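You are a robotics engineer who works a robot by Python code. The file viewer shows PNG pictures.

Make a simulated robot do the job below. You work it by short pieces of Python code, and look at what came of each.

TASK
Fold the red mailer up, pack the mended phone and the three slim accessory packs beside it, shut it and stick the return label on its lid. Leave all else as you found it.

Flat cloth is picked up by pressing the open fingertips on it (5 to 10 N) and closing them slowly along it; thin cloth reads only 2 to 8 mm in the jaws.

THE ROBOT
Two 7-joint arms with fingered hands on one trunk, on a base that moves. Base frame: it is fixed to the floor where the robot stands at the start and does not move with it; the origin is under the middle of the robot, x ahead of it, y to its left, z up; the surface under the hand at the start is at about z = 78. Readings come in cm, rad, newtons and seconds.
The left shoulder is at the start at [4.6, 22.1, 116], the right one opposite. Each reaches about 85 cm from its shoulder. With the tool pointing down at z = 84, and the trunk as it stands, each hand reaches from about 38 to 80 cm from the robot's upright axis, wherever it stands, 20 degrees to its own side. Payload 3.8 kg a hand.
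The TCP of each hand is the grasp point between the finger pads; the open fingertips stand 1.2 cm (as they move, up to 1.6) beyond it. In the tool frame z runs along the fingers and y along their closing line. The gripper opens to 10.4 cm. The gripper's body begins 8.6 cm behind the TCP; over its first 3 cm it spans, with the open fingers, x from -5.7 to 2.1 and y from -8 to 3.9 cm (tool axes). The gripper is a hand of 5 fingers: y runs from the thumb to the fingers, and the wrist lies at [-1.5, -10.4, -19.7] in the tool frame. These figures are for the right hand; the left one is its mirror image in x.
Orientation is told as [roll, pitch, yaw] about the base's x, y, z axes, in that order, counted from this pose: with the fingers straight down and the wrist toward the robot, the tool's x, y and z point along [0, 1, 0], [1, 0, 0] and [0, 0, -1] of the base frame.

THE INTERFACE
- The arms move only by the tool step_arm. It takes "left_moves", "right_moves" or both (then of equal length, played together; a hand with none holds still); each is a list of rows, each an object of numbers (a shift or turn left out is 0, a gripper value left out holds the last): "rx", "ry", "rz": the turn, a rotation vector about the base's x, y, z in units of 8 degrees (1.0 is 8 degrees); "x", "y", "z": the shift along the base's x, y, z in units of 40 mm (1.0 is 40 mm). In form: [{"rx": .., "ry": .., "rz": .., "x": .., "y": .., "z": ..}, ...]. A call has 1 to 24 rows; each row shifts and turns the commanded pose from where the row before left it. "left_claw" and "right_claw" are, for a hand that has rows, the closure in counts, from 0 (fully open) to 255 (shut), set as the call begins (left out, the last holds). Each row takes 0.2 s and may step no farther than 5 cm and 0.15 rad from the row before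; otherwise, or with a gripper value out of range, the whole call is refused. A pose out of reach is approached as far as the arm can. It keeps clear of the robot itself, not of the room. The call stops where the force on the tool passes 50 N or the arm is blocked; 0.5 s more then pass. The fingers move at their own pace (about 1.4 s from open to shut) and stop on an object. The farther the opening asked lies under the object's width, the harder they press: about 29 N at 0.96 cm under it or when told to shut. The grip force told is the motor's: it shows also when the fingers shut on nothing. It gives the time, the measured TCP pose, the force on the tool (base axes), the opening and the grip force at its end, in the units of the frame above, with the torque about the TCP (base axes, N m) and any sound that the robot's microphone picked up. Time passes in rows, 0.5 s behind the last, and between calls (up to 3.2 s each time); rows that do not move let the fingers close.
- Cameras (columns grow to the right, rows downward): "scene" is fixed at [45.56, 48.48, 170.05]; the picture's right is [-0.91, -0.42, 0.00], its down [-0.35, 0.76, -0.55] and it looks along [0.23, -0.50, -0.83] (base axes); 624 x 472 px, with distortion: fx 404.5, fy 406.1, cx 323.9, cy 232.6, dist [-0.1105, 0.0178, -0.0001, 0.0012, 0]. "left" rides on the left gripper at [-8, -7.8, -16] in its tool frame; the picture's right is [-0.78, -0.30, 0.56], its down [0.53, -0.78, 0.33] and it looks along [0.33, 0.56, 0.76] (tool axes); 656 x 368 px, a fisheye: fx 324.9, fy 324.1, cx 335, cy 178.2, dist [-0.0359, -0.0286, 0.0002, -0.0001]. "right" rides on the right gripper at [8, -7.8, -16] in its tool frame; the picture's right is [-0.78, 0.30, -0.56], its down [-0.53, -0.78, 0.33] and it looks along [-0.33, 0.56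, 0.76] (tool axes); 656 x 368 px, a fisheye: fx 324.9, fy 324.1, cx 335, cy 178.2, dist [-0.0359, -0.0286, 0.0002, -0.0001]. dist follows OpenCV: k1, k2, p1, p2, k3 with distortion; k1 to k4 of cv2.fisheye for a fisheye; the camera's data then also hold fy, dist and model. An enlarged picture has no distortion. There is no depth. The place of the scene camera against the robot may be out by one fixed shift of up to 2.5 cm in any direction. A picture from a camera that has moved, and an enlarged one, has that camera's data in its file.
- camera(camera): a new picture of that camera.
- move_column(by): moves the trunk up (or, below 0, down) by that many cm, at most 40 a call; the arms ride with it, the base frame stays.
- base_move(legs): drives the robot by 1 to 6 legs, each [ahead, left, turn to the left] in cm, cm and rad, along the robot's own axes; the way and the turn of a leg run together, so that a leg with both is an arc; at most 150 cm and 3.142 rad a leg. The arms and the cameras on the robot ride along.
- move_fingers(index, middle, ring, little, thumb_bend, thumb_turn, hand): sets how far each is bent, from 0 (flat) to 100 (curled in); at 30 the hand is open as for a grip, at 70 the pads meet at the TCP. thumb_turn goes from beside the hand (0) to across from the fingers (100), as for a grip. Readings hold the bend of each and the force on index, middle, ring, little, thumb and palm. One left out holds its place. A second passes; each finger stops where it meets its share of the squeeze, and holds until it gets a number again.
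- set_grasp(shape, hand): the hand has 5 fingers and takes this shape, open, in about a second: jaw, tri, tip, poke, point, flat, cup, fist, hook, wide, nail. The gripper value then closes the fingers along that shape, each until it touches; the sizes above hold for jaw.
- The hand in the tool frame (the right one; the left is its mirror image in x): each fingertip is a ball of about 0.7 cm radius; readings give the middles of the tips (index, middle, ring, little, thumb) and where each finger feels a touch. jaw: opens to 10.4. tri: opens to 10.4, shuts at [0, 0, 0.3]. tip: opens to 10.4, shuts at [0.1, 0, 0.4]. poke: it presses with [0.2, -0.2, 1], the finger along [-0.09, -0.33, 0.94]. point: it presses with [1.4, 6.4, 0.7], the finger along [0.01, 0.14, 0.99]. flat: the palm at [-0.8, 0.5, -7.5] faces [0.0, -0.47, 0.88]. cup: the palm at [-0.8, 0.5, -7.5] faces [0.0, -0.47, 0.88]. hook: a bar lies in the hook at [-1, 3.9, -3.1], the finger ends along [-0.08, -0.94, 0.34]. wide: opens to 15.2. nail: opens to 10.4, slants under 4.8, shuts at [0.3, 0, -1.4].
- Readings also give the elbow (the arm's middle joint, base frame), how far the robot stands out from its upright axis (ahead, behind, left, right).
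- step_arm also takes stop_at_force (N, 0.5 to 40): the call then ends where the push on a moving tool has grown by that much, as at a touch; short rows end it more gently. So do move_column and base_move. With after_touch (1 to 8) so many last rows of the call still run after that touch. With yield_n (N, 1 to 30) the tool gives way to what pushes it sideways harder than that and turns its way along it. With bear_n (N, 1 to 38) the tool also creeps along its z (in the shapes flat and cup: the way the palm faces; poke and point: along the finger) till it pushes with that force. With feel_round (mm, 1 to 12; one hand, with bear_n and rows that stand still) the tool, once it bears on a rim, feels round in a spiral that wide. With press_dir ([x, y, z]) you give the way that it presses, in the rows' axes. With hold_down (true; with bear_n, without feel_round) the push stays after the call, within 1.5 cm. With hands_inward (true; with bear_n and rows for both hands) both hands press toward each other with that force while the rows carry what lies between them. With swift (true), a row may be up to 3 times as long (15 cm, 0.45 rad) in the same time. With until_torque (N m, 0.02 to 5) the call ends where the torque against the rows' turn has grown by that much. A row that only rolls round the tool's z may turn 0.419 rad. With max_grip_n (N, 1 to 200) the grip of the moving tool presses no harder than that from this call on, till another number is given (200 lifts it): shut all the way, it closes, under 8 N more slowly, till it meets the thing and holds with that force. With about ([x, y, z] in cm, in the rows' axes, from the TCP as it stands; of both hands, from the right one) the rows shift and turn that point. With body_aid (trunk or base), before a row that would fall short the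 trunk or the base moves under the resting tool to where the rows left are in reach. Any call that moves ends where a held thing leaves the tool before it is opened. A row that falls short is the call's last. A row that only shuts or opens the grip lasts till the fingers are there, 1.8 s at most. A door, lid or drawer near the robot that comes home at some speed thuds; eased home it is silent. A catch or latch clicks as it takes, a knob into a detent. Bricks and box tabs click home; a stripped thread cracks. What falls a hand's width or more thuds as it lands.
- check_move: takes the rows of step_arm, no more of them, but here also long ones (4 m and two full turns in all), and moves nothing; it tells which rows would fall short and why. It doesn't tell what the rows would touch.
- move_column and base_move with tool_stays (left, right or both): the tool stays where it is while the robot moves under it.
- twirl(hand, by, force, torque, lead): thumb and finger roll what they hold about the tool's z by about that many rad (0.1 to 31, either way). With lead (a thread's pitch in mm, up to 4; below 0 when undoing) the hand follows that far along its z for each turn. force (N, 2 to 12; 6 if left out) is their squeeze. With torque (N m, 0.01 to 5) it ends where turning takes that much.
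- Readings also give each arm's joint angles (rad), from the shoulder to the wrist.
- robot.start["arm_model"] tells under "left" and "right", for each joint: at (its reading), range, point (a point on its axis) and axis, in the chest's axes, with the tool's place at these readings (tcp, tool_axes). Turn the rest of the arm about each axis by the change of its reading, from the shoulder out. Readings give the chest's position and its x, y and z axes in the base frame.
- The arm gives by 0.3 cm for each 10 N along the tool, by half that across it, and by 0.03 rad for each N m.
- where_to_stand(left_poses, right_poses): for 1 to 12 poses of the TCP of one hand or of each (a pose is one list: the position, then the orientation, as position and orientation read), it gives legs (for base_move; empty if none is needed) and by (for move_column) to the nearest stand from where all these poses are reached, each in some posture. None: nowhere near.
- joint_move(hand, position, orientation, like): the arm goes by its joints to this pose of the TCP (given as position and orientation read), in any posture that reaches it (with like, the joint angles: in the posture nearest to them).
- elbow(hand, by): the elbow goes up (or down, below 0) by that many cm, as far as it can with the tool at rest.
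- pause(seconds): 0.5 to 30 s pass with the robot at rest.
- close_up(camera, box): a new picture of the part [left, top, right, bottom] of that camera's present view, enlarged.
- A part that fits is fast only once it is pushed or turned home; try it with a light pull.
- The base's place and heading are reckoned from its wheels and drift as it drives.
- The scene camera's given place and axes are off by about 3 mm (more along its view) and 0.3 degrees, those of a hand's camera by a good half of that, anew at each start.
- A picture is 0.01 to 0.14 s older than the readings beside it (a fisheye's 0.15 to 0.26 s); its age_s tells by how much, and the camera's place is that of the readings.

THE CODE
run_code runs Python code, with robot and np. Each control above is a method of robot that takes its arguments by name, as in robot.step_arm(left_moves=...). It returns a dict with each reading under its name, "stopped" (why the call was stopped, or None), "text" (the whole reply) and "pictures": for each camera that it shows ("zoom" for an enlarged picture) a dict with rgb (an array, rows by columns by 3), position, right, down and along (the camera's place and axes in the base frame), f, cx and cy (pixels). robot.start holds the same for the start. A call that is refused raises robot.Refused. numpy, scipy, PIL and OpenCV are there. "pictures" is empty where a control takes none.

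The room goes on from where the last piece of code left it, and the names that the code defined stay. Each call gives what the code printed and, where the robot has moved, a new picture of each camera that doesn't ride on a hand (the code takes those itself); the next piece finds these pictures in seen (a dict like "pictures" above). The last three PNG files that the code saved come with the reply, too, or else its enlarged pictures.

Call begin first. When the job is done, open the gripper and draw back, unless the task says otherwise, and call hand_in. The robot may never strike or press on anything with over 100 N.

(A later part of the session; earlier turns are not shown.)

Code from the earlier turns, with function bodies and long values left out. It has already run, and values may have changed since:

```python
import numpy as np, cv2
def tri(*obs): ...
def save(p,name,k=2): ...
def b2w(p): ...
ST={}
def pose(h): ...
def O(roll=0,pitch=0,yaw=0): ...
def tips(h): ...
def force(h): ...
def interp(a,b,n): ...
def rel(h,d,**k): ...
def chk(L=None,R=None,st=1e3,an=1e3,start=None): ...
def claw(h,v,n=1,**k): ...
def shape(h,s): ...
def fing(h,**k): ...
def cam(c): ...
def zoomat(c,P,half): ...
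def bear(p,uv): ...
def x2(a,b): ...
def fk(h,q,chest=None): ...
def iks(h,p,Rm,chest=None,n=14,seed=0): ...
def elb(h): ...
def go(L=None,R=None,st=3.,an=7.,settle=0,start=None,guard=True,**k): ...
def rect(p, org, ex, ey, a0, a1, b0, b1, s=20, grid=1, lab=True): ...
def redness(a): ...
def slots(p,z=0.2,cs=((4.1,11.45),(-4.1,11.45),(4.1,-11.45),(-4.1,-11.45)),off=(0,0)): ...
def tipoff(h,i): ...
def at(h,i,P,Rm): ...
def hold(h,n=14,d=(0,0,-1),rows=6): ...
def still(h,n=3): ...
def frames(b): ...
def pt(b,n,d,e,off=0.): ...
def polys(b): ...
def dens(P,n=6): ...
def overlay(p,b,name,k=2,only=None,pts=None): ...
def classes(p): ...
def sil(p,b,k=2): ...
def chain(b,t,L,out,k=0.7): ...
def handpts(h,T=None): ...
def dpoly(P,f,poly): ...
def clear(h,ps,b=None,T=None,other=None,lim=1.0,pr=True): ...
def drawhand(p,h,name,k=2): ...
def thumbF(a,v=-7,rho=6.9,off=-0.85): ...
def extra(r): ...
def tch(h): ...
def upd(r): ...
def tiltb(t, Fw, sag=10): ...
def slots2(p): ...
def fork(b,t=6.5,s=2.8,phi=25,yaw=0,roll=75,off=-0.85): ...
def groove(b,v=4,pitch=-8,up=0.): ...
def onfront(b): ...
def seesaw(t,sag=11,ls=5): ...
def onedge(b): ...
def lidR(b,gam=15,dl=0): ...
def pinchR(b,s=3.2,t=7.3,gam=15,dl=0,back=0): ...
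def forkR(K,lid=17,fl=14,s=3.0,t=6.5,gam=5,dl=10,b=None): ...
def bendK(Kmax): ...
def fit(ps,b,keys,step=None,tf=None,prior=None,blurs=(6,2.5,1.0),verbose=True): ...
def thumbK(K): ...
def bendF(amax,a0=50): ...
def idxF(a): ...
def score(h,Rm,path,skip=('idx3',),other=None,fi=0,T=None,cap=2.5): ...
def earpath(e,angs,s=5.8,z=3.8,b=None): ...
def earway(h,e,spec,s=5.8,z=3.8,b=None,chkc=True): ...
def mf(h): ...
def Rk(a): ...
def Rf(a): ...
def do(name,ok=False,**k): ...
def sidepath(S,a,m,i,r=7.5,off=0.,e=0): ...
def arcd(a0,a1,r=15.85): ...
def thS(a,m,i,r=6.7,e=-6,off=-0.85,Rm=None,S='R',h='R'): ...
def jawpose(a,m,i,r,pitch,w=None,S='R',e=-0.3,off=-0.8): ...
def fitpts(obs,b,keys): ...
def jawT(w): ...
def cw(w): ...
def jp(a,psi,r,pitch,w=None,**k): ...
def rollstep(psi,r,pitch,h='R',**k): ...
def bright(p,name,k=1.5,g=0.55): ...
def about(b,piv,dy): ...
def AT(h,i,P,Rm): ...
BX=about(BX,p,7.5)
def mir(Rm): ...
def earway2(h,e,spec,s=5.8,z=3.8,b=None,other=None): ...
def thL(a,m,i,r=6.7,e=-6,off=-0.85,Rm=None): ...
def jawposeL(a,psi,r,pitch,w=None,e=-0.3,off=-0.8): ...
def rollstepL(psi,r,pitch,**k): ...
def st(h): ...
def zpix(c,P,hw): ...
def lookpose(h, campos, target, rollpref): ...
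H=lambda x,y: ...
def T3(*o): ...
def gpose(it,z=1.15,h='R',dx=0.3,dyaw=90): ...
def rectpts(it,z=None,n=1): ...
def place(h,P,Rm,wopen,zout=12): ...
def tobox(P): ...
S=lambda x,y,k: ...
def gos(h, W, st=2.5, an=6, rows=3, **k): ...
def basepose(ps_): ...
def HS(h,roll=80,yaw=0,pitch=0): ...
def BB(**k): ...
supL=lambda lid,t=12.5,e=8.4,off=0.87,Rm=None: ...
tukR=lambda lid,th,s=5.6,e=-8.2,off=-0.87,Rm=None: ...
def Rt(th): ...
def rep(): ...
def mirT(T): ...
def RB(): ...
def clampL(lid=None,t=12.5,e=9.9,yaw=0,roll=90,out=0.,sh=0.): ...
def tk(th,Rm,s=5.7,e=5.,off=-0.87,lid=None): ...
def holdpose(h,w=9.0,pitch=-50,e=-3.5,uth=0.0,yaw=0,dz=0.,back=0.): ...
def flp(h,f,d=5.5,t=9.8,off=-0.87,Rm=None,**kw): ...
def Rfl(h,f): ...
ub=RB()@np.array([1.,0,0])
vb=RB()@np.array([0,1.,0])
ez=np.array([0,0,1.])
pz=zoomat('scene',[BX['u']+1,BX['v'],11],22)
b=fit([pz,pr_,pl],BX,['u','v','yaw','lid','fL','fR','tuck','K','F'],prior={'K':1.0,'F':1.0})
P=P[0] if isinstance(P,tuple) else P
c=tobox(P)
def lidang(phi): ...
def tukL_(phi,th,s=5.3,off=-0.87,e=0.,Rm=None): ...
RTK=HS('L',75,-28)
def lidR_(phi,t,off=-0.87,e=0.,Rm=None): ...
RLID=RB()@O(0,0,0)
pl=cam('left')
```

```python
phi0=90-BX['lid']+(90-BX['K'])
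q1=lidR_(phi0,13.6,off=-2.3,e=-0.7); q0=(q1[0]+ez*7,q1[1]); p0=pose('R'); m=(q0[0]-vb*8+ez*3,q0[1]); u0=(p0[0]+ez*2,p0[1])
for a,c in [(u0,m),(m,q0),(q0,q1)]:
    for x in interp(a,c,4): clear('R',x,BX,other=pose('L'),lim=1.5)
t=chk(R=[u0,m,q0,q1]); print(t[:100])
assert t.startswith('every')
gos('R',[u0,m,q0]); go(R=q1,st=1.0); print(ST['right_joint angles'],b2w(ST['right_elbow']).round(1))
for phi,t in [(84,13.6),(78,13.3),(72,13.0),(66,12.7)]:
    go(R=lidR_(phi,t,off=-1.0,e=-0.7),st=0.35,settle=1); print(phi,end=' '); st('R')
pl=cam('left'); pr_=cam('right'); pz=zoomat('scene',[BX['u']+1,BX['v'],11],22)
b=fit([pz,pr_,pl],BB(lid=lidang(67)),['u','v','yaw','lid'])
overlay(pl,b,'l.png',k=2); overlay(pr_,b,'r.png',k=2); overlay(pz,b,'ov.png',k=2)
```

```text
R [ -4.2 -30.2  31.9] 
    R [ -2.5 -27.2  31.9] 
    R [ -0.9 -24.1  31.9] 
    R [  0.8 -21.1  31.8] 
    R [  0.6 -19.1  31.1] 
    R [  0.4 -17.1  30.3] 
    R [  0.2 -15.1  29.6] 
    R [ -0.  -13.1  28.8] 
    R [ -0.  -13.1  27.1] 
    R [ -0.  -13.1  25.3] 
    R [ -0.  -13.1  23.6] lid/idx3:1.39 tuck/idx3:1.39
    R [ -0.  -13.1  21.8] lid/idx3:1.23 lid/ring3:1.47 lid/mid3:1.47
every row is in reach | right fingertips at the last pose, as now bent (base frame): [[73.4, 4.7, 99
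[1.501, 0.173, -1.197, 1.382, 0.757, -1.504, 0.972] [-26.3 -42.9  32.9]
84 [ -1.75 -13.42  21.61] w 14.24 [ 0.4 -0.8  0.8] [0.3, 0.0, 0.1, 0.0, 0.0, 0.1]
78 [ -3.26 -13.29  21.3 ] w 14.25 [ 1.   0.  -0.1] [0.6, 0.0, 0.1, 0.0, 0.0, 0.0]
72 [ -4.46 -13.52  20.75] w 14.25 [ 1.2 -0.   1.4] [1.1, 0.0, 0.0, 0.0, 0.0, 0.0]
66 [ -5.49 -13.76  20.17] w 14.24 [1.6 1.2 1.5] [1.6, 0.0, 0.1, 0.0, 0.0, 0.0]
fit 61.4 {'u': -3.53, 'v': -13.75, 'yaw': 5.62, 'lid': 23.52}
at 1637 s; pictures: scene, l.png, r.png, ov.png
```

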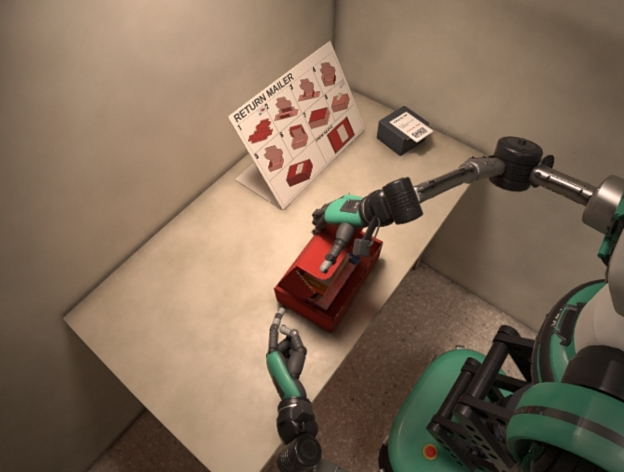

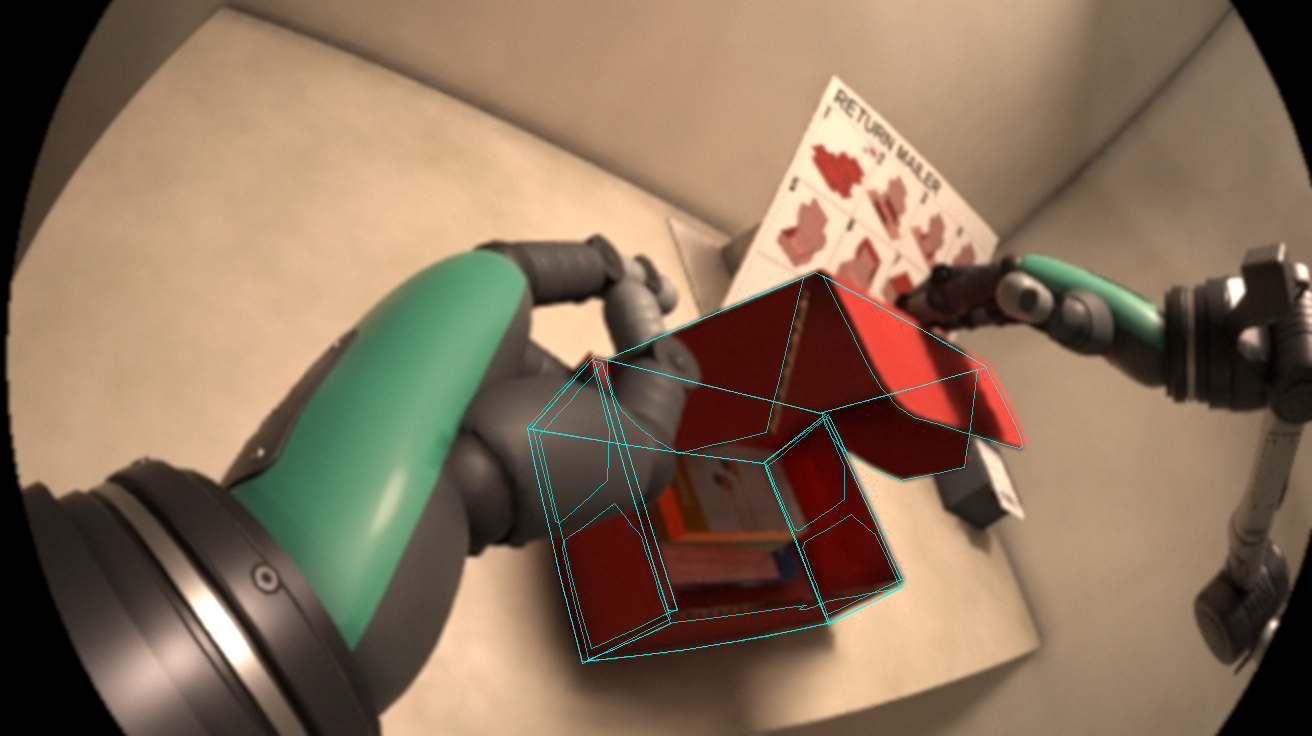

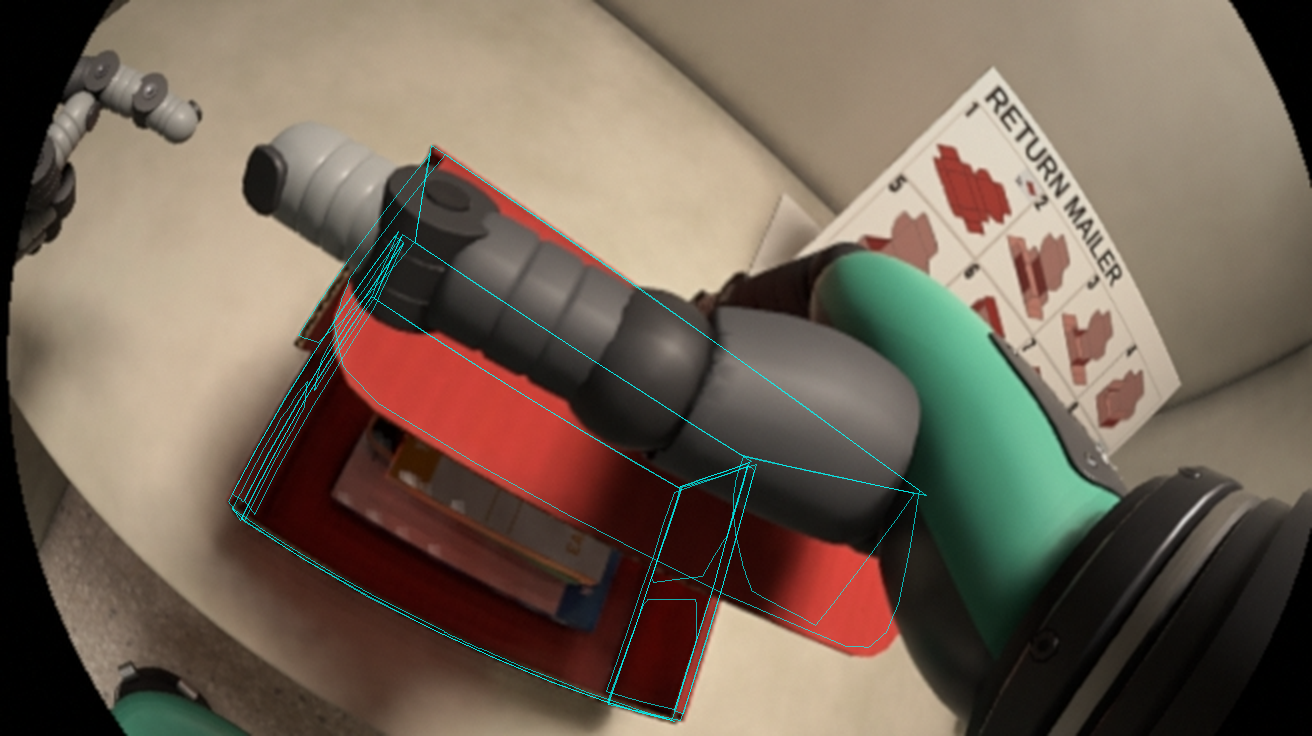

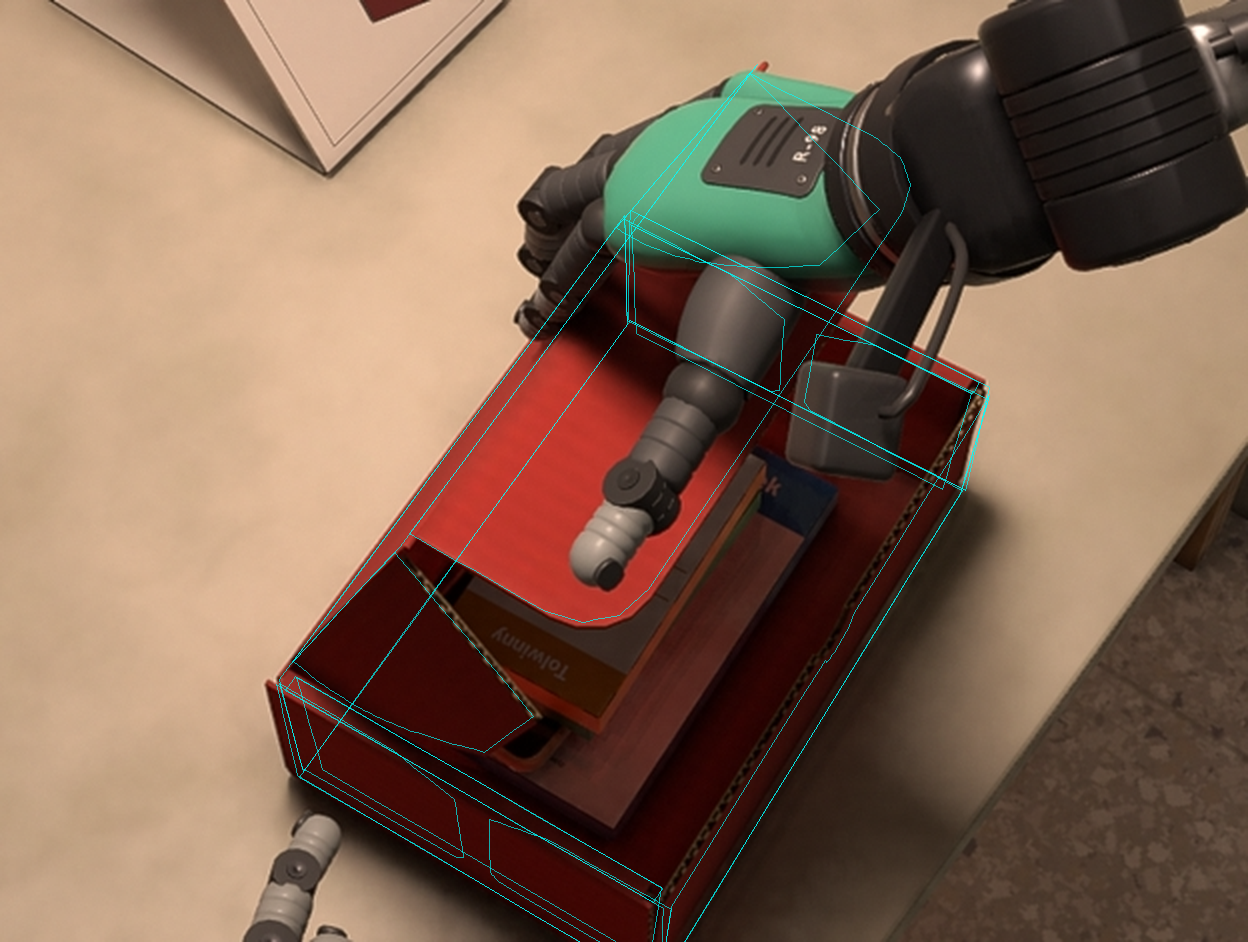

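```python
for phi,t in [(62,12.5),(58,12.3),(54,12.1),(50,11.8),(46,11.4),(42,11.0)]:
    go(R=lidR_(phi,t,off=-1.0,e=-0.7),st=0.3,settle=1); print(phi,end=' '); st('R')
    if np.linalg.norm(force('R'))>8: break
pl=cam('left'); pr_=cam('right'); pz=zoomat('scene',[BX['u']+1,BX['v'],11],22)
b=fit([pz,pr_,pl],BB(lid=lidang(phi+2)),['u','v','yaw','lid','tuck'])
bright(pl,'l.png',2); overlay(pr_,b,'r.png',k=2); overlay(pz,b,'ov.png',k=2)
```

```text
62 [ -6.38 -13.94  19.62] w 14.3 [1.  0.  1.7] [1.5, 0.4, 0.1, 0.0, 0.1, 0.1]
58 [ -7.13 -13.8   19.19] w 14.31 [ 1.2 -1.   2.2] [1.7, 0.6, 0.0, 0.1, 0.0, 0.1]
54 [ -7.74 -13.88  18.51] w 14.3 [1.7 0.5 3.3] [1.5, 0.7, 0.0, 0.0, 0.1, 0.0]
50 [ -8.14 -13.94  17.88] w 14.28 [1.  0.9 2.4] [1.5, 1.0, 0.1, 0.0, 0.1, 0.1]
46 [ -8.83 -14.01  17.08] w 14.28 [ 0.4 -1.   2.2] [1.5, 0.9, 0.0, 0.0, 0.0, 0.0]
42 [ -8.79 -14.09  16.31] w 14.28 [0.4 0.4 2.6] [1.3, 0.9, 0.1, 0.0, 0.1, 0.0]
fit 53.8 {'u': -3.5, 'v': -13.64, 'yaw': 6.01, 'lid': 47.11, 'tuck': 65.22}
at 1643 s; pictures: scene, l.png, r.png, ov.png
```

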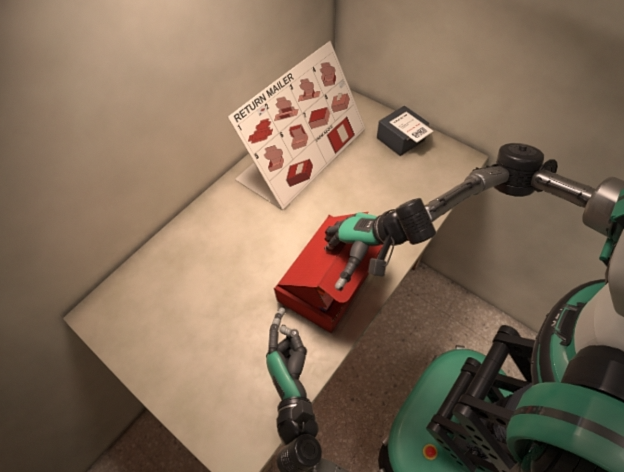

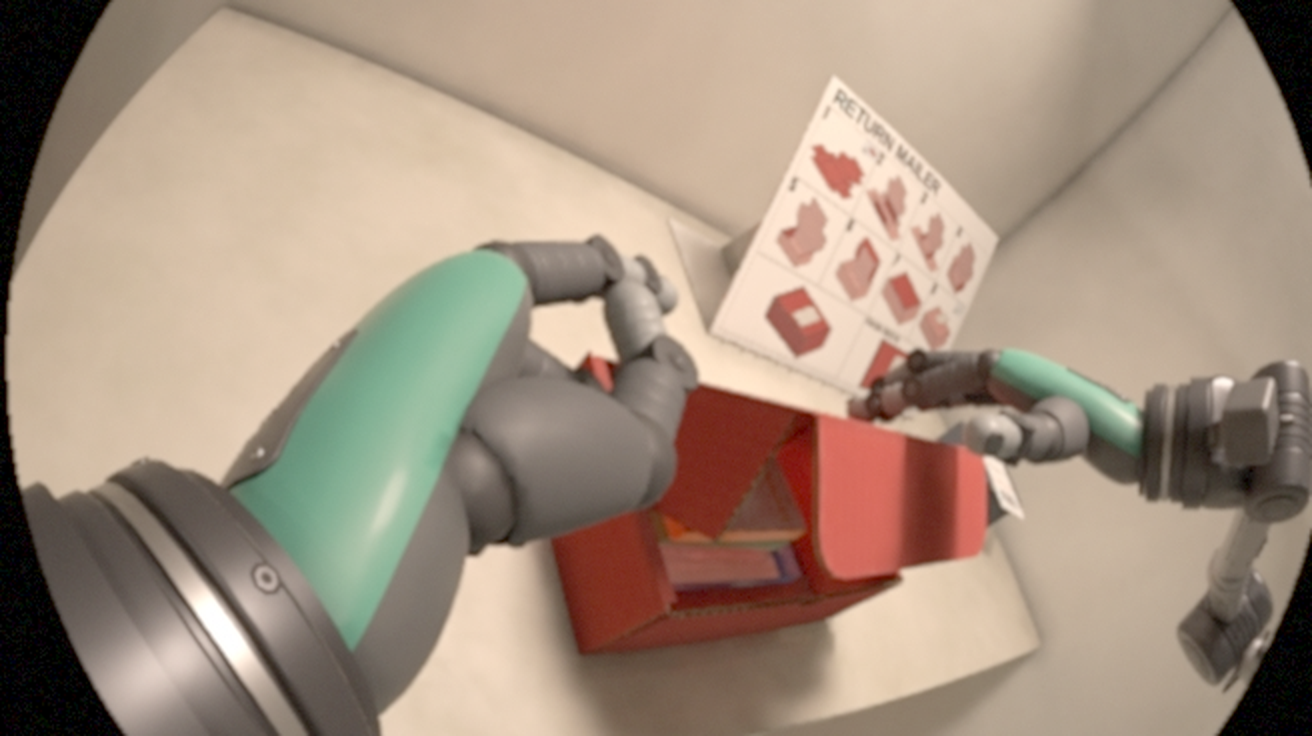

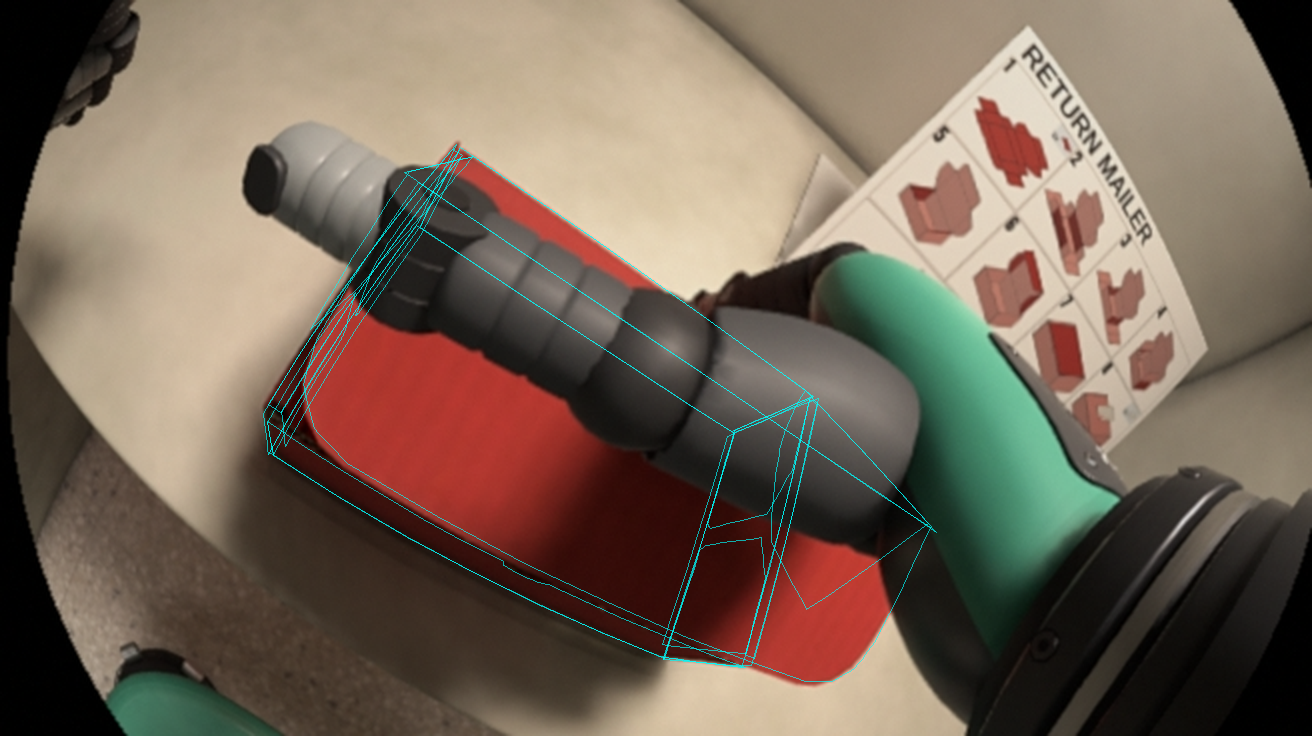

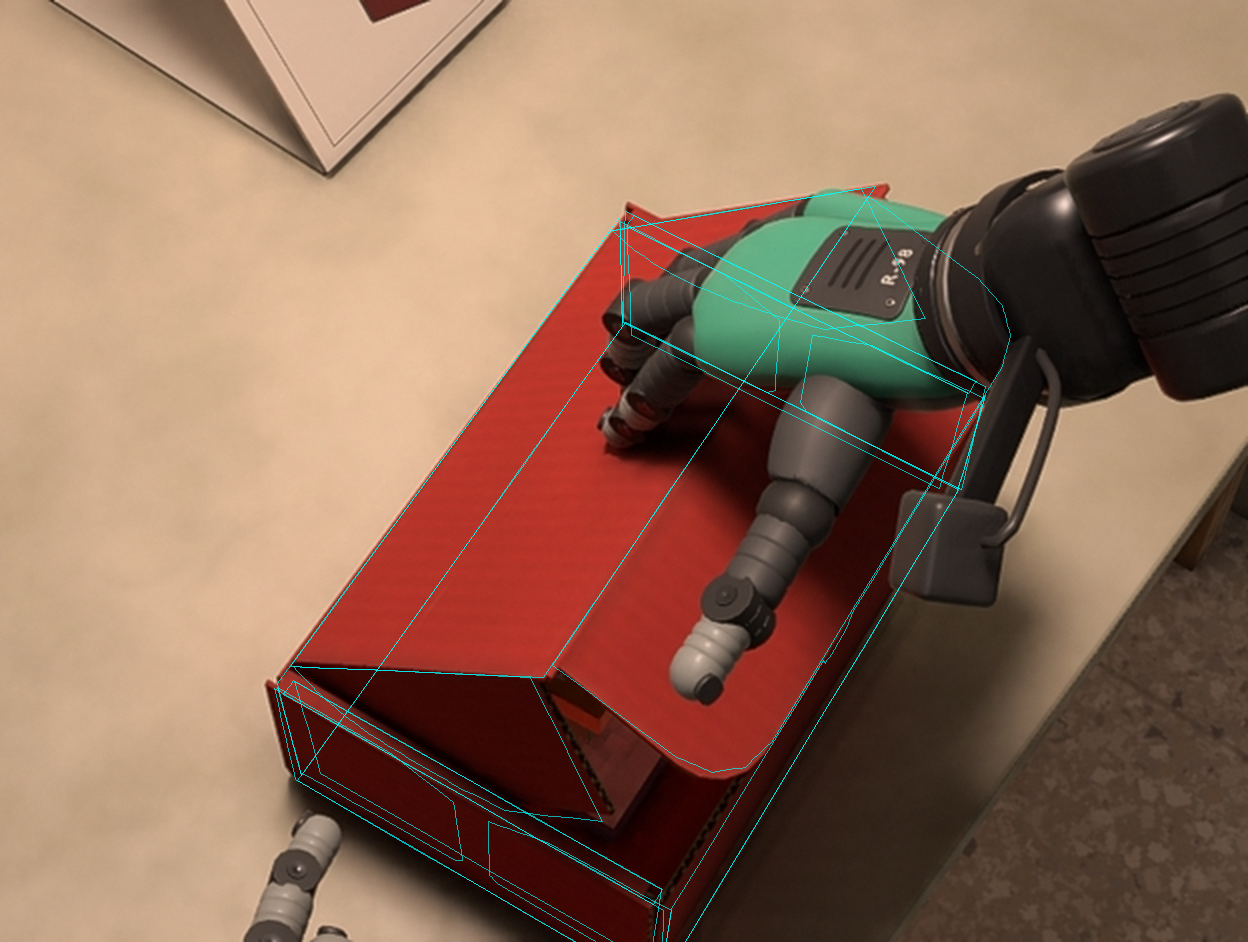

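```python
BX.update(u=-3.45,v=-13.75,yaw=5.6,lid=lidang(44),tuck=67.5)
p0=pose('L')
k3=tukL_(44,67.5,s=5.8,off=-2.2,e=0.2); k2=(k3[0]-ub*3+vb*6-ez*0.5,k3[1]); k1=(k2[0]+vb*10-ez*0.5,k3[1])
for a,c in [(p0,k1),(k1,k2),(k2,k3)]:
    for x in interp(a,c,4): clear('L',x,BX,other=pose('R'),lim=3.5)
print(chk(L=[k1,k2,k3])[:300]); print(ST['left_joint angles'],b2w(ST['left_elbow']).round(1))
```

```text
L [-14.6   3.2  17.4] 
    L [-17.2   1.5  16.8] 
    L [-19.8  -0.2  16.2] 
    L [-22.5  -2.   15.5] 
    L [-22.2  -4.4  15.7] 
    L [-22.   -6.9  15.8] tuck/idx3:3.03
    L [-21.7  -9.4  15.9] tuck/idx3:2.51 tuck/idx2:3.45
    L [-21.5 -11.9  16. ] tuck/idx3:2.55 tuck/idx2:3.23
    L [-20.6 -13.3  16.2] tuck/idx3:2.08 tuck/idx2:2.73
    L [-19.7 -14.7  16.3] tuck/idx3:1.75 tuck/idx2:2.33
    L [-18.8 -16.2  16.4] tuck/idx3:1.56 tuck/idx2:2.07 tuck/idx1:3.25
    L [-17.9 -17.6  16.5] tuck/idx3:1.37 tuck/idx2:1.88 tuck/idx1:2.9
left hand would fall short: row 1, 2, 3 (row 1: joint 4 at its end (1 is at the shoulder); short by 1.8 cm and 0.07 rad; another posture of the arm reaches the last pose; with body_aid the robot looks for a place from which the rows are in reach) | left fingertips at the last pose, as now bent (base
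[0.028, 0.391, 0.384, 1.948, 1.562, -1.138, 0.408] [-54.6  15.9  11.6]
at 1643 s; pictures: scene
```

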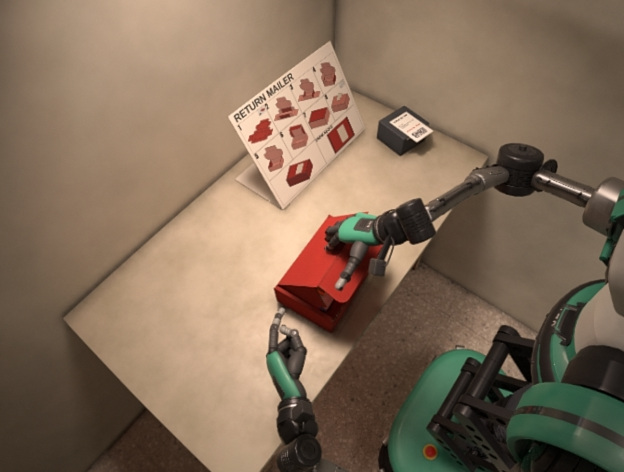

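```python
RTK=HS('L',75,-24)
k3=tukL_(44,67.5,s=5.8,off=-2.2,e=0.2); k2=tukL_(44,67.5,s=6.0,off=-2.6,e=7,Rm=HS('L',75,-16)); k1=tukL_(44,67.5,s=6.0,off=-2.6,e=15,Rm=HS('L',75,-10))
for a,c in [(p0,k1),(k1,k2),(k2,k3)]:
    for x in interp(a,c,4): clear('L',x,BX,other=pose('R'),lim=3.5)
print(chk(L=[k1,k2,k3,tukL_(42,104),tukL_(23,104),tukL_(23,104,off=-3,s=4)])[:300])
```

```text
L [-14.    3.5  17.7] 
    L [-16.2   2.   17.4] 
    L [-18.3   0.5  17.1] 
    L [-20.4  -1.   16.8] 
    L [-20.2  -3.2  16.8] tuck/idx3:2.93
    L [-19.9  -5.3  16.8] tuck/idx3:1.88 tuck/idx2:3.03
    L [-19.7  -7.5  16.8] tuck/idx3:1.77 tuck/idx2:2.18 other_th3/idx2:3.43 other_th3/idx3:3.5
    L [-19.5  -9.6  16.8] tuck/idx3:1.77 tuck/idx2:2.14 tuck/idx1:3.18 other_th3/idx1:3.41 other_th3/idx2:3.47
    L [-19.1 -11.5  16.7] tuck/idx3:1.67 tuck/idx2:2.06 tuck/idx1:2.91
    L [-18.8 -13.4  16.7] tuck/idx3:1.56 tuck/idx2:1.98 tuck/idx1:2.85
    L [-18.5 -15.3  16.6] tuck/idx3:1.47 tuck/idx2:1.91 tuck/idx1:2.81
    L [-18.1 -17.2  16.5] tuck/idx3:1.37 tuck/idx2:1.84 tuck/idx1:2.78
every row is in reach | left fingertips at the last pose, as now bent (base frame): [[54.8, 6.2, 88.2], [46.3, 10.0, 87.3], [45.8, 10.8, 86.0], [45.5, 11.5, 84.9], [51.2, 8.5, 89.4]]
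at 1643 s; pictures: scene
```

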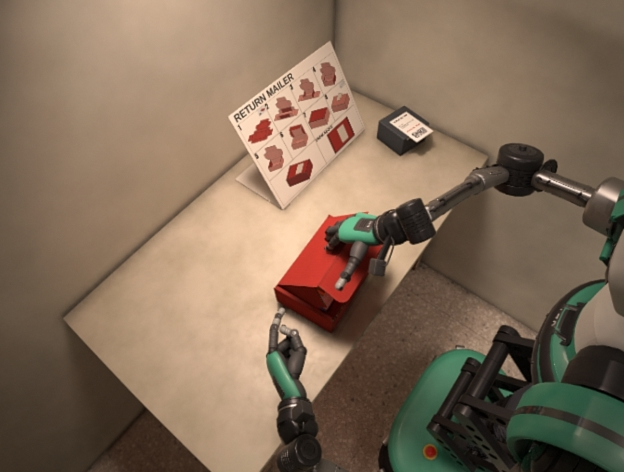

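```python
gos('L',[k1,k2,k3],st=2.0); still('L',2); rep(); print(ST['left_joint angles'],b2w(ST['left_elbow']).round(1))
pl=cam('left'); pr_=cam('right'); pz=zoomat('scene',[BX['u']-2,BX['v'],10],20)
b=fit([pz,pr_,pl],BX,['u','v','yaw','lid','tuck'])
overlay(pl,b,'l.png',k=2); overlay(pr_,b,'r.png',k=2); overlay(pz,b,'ov.png',k=2)
```

```text
L [-0.3 -0.3  0.3] 0.0 [-1.4, 6.32, 0.04] R [ 0.8 -0.2  1.4] 0.9 [0.53, 5.8, 0.39]
[-0.407, -0.021, -0.351, 2.435, 0.082, -0.586, 1.138] [-67.7   2.3  11.3]
fit 56.6 {'u': -3.51, 'v': -13.72, 'yaw': 5.64, 'lid': 46.26, 'tuck': 67.57}
at 1650 s; pictures: scene, l.png, r.png, ov.png
```

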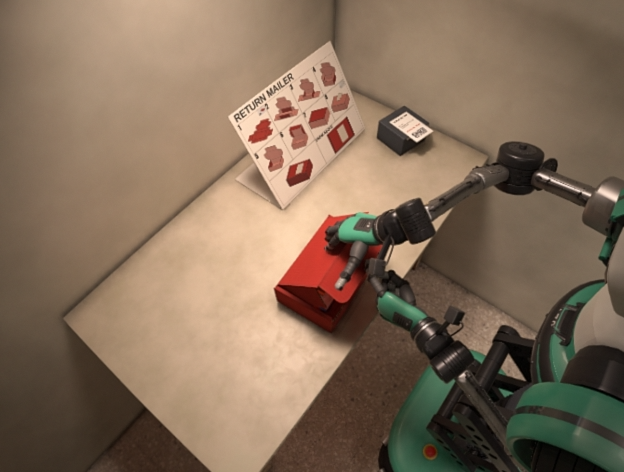

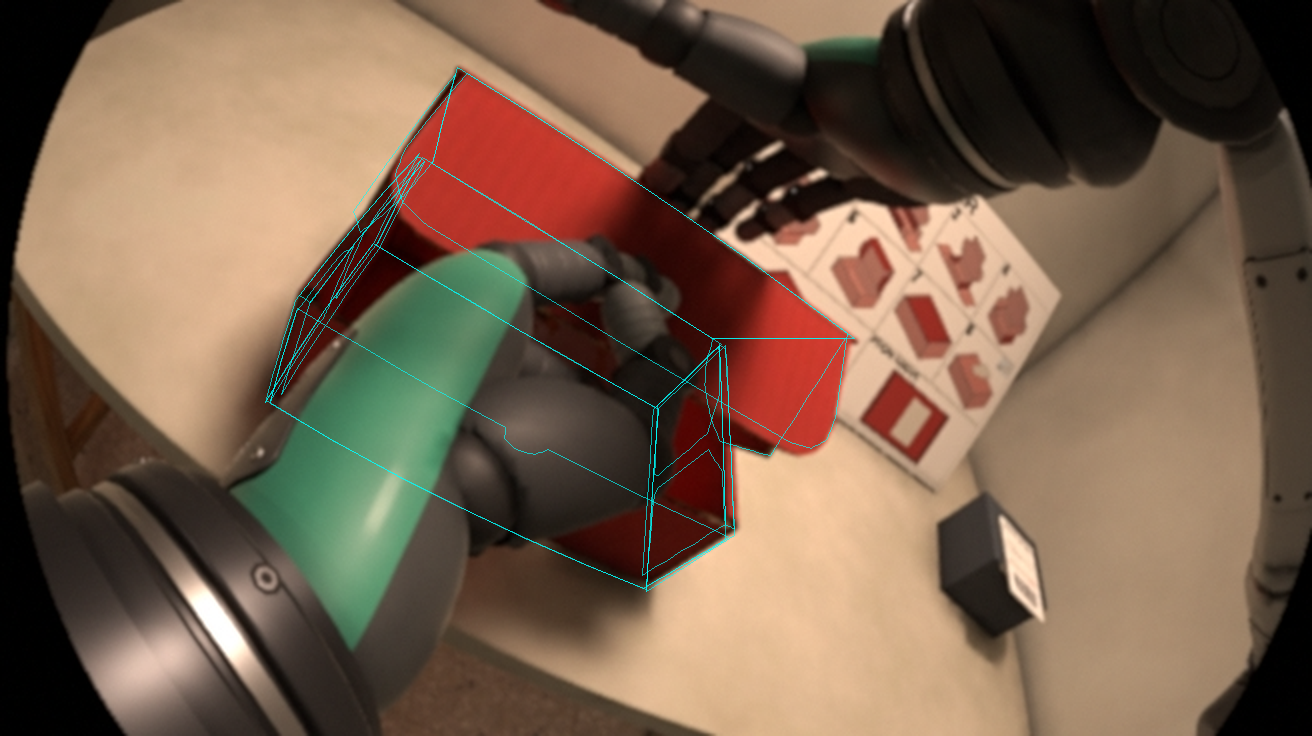

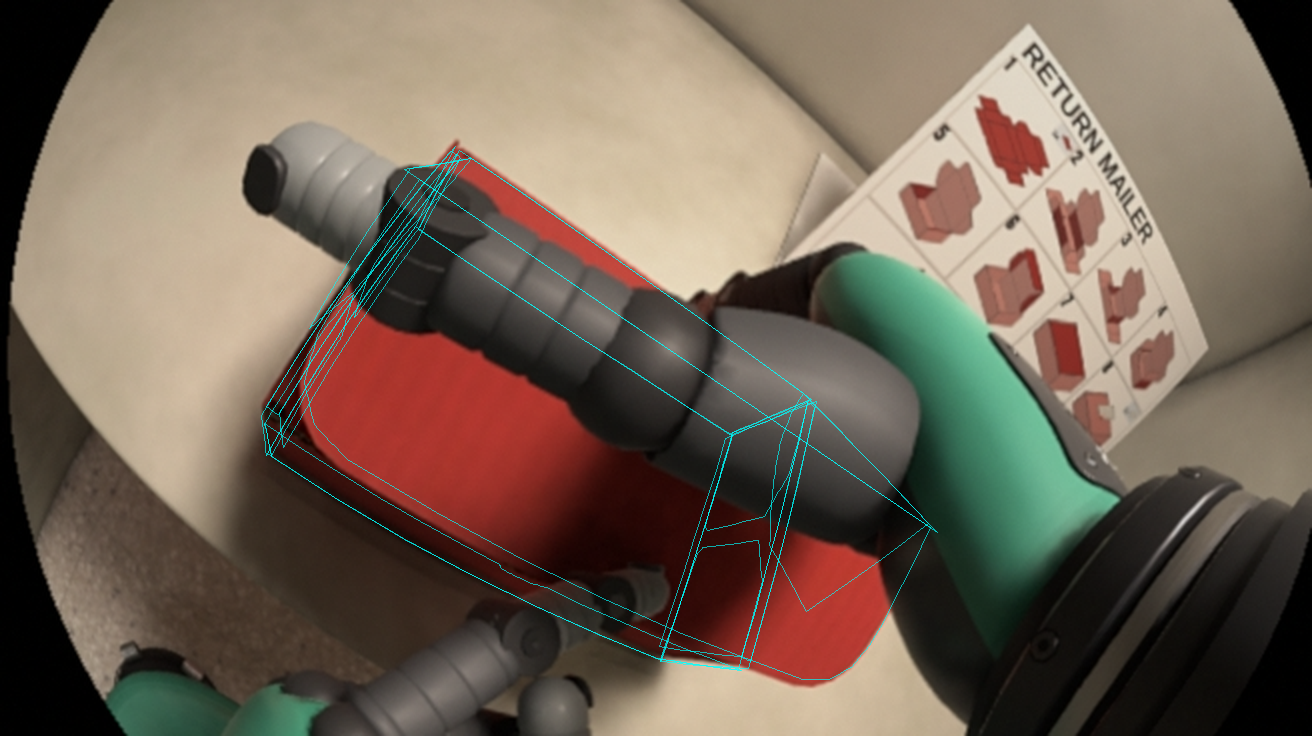

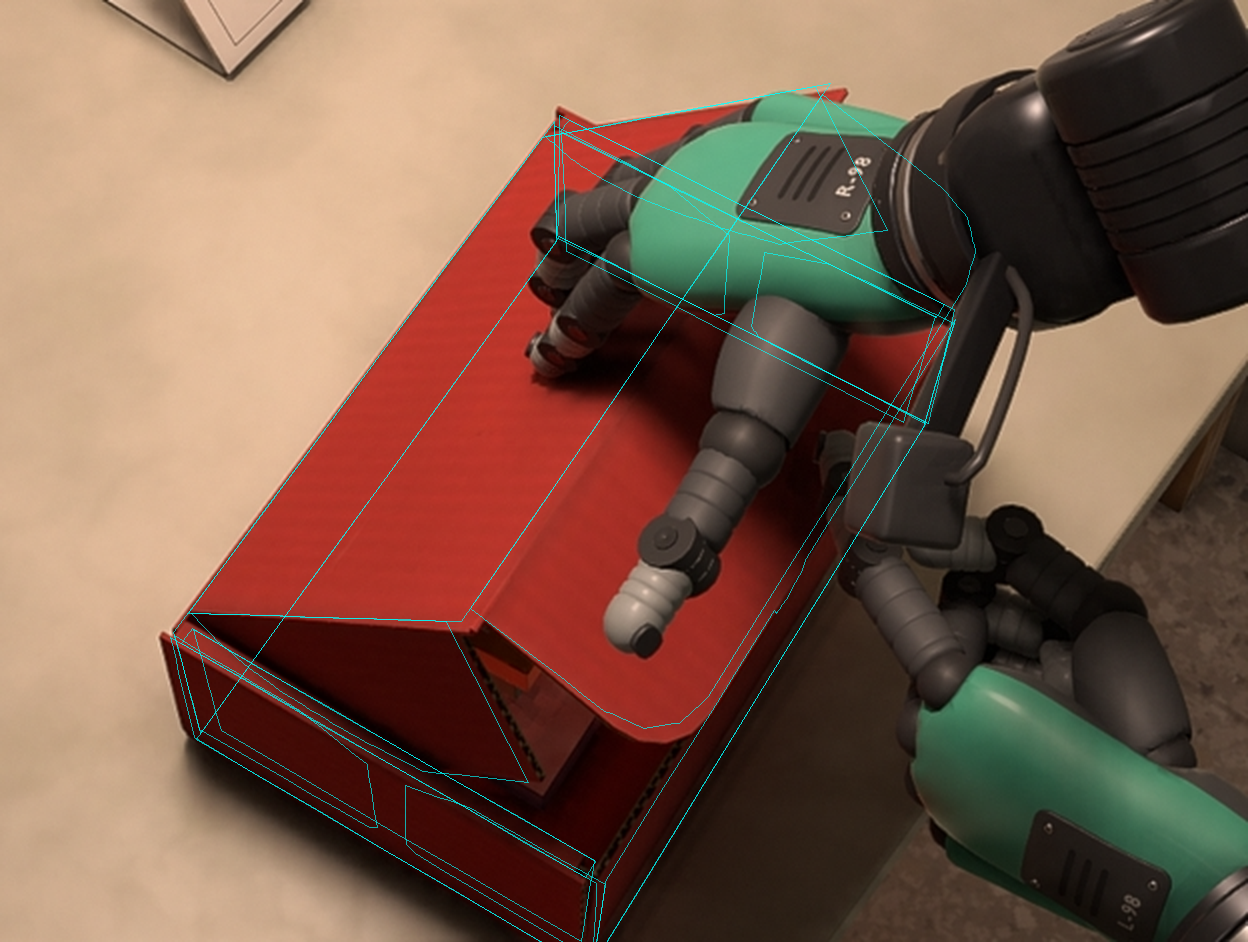

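```python
BX.update(u=-3.55,v=-13.75,yaw=5.6)
def both(phi,t,th,s,lead=1.5,st_=0.25):
    go(R=lidR_(phi,t,off=-1.0,e=-0.7),L=tukL_(phi+lead,th,s=s+0.0,e=0.2),st=st_,settle=1)
    print(phi,th,'L',force('L').round(1),ST['left_finger forces'][0],ST['left_fingertips'][0],np.round(tobox(tips('L')[0]),2),'R',force('R').round(1),ST['right_finger forces'][:3])
both(41,11.05,64,5.7,st_=0.35)
for a in [(40,11.1,72,5.7),(38.5,11.2,80,5.6),(37,11.35,88,5.5),(35.5,11.5,96,5.4)]: both(*a)
pl=cam('left'); pr_=cam('right'); pz=zoomat('scene',[BX['u']-2,BX['v'],10],20)
b=fit([pz,pr_,pl],BB(lid=lidang(37),tuck=94),['u','v','yaw','lid','tuck'])
overlay(pl,b,'l.png',k=2); overlay(pr_,b,'r.png',k=2); overlay(pz,b,'ov.png',k=2)
```

```text
41 64 L [-0.3 -0.9  0.5] 0.0 [-1.4, 6.32, 0.04] [-8.86  0.23 16.64] R [ 1.6 -1.5  1.2] [1.0, 0.7, 0.0]
40 72 L [-1.1  0.2  0.5] 0.7 [-1.45, 6.21, -0.04] [-8.67  0.26 15.63] R [ 1.2 -0.2  0.8] [0.7, 0.6, 0.0]
38.5 80 L [-0.7  0.5  0.9] 1.3 [-1.53, 6.2, 0.0] [-8.24  0.2  14.48] R [-0.6 -1.   0.7] [0.1, 0.0, 0.0]
37 88 L [-2.2  0.7  1.2] 2.1 [-1.53, 6.2, 0.0] [-8.15  0.04 13.6 ] R [-0.2  0.6 -0.3] [0.0, 0.0, 0.0]
35.5 96 L [-3.1 -0.7  2.3] 3.0 [-1.5, 6.1, 0.06] [-7.51  0.28 12.61] R [-0.3  0.   0. ] [0.1, 0.0, 0.1]
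fit 51.6 {'u': -3.57, 'v': -13.7, 'yaw': 6.18, 'lid': 55.26, 'tuck': 92.38}
at 1657 s; pictures: scene, l.png, r.png, ov.png
```

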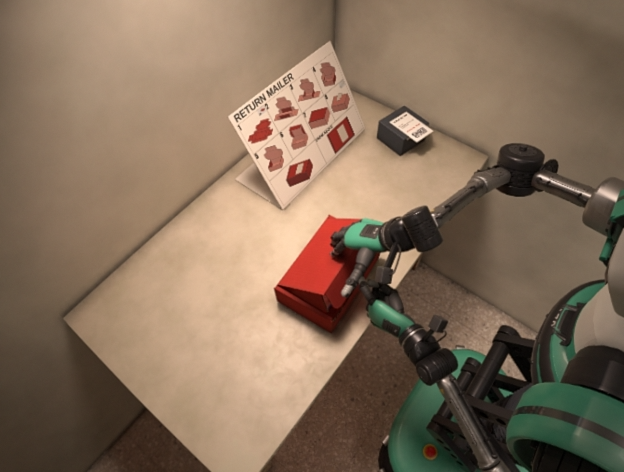

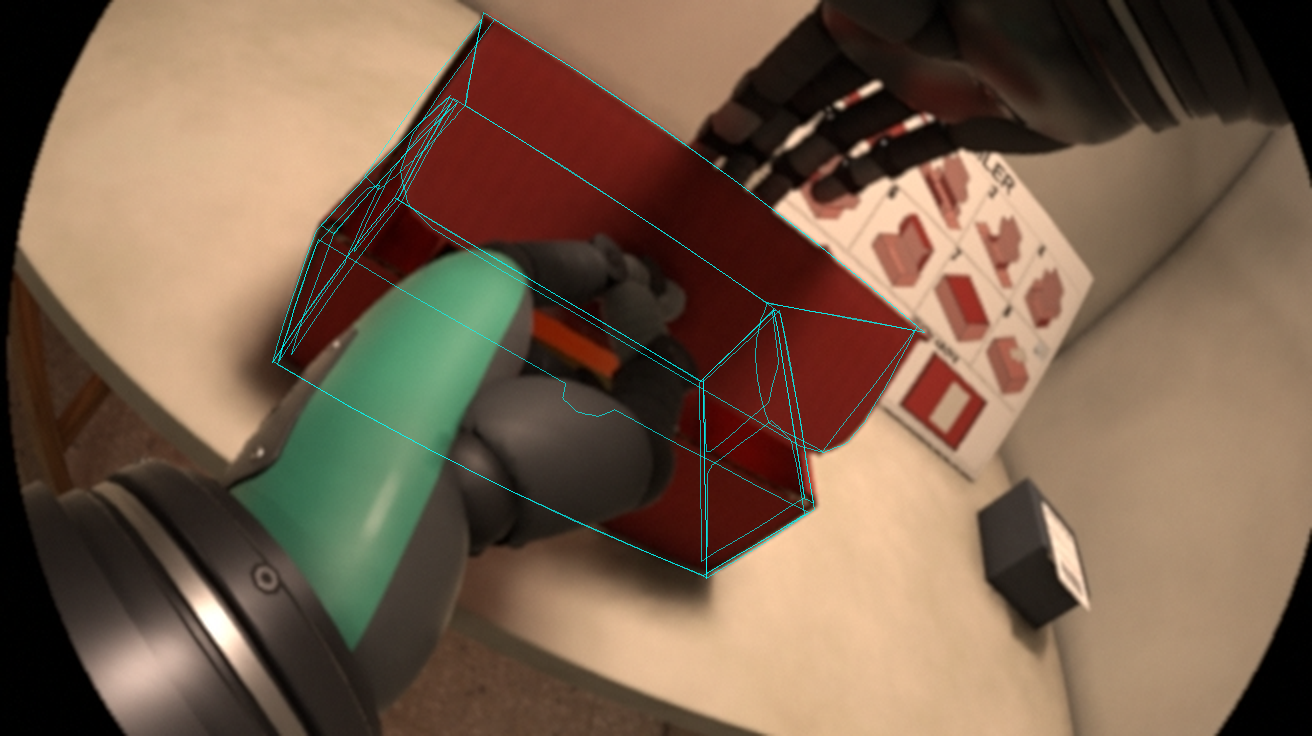

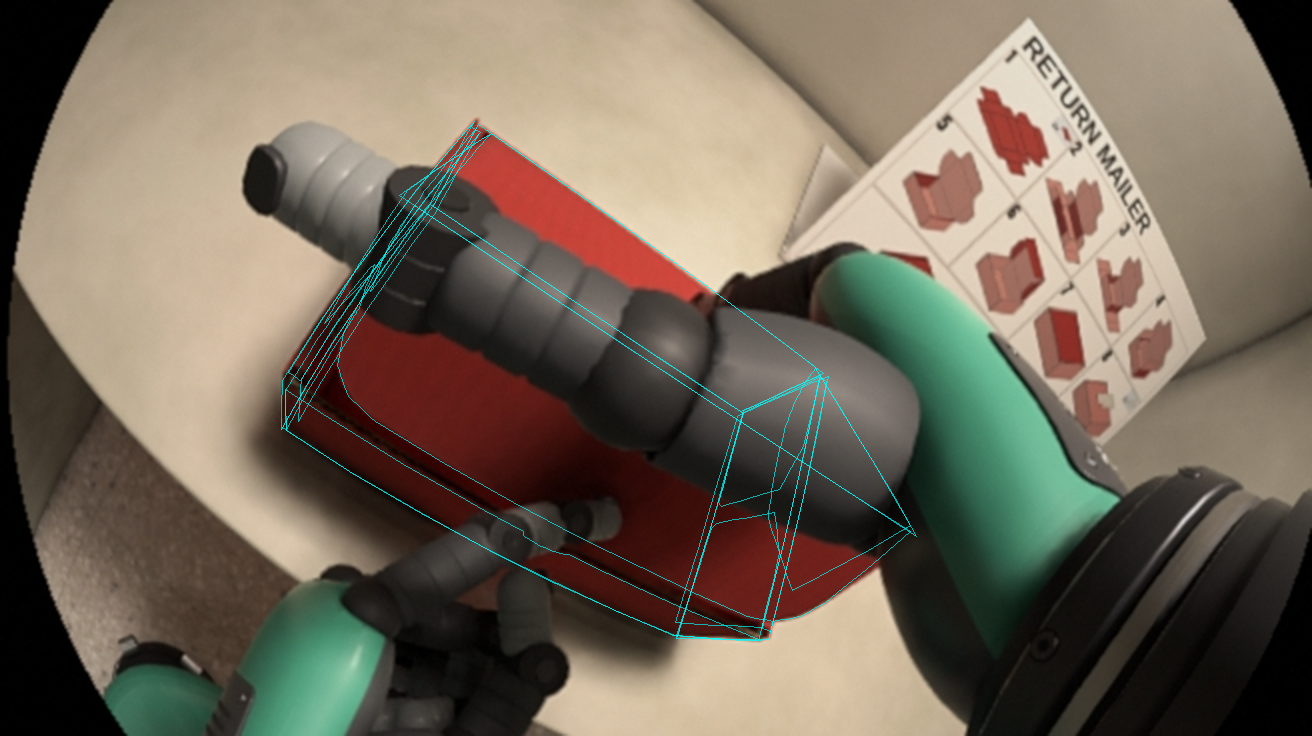

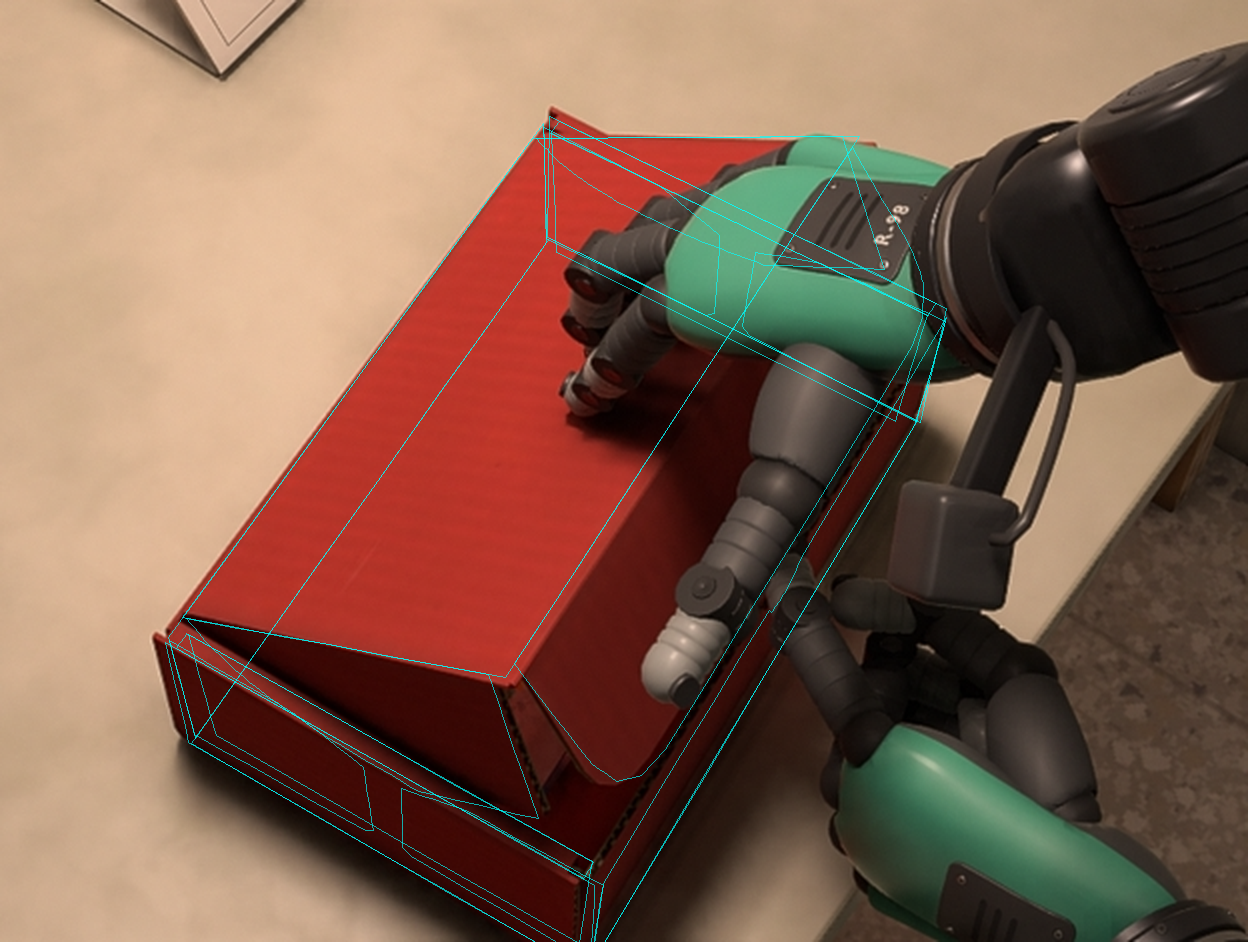

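```python
def boxW(u,v,z): return pt(BX,'base',u,v,0)*[1,1,0]+[0,0,z]
def both2(phi,t,u,z,st_=0.22):
    go(R=lidR_(phi,t,off=-1.0,e=-0.7),L=AT('L',0,boxW(u,0.2,z),RTK),st=st_,settle=1)
    print(phi,'L',force('L').round(1),ST['left_finger forces'][0],np.round(tobox(tips('L')[0]),2),'R',force('R').round(1),ST['right_finger forces'][:3],np.round(tobox(tips('R')[1]),2))
both2(33.5,11.55,-7.5,12.55)
both2(32,11.65,-7.45,12.1)
both2(30.5,11.75,-7.4,11.55)
pl=cam('left'); pr_=cam('right'); pz=zoomat('scene',[BX['u']-2,BX['v'],10],20)
b=fit([pz,pr_,pl],BB(lid=lidang(32),tuck=98),['u','v','yaw','lid','tuck'])
overlay(pl,b,'l.png',k=2); bright(zoomat('scene',boxW(-7,8,8.5),6),'z.png',2); overlay(pz,b,'ov.png',k=2)
```

```text
33.5 L [-2.4  0.8  1.8] 2.5 [-7.64  0.24 12.56] R [ 0.3 -0.1  0.5] [0.2, 0.1, 0.0] [-1.01 -0.86 15.14]
32 L [-1.7  1.   1.6] 1.8 [-7.37  0.08 11.89] R [1.1 0.  1.4] [0.5, 0.3, 0.0] [-1.23 -0.75 14.7 ]
30.5 L [-2.6 -0.5  1.5] 2.7 [-7.49  0.12 11.51] R [ 1.4 -0.5  0.8] [1.0, 0.9, 0.0] [-1.74 -0.71 14.52]
fit 58.5 {'u': -3.49, 'v': -13.68, 'yaw': 6.02, 'lid': 59.18, 'tuck': 95.71}
at 1660 s; pictures: scene, l.png, z.png, ov.png
```

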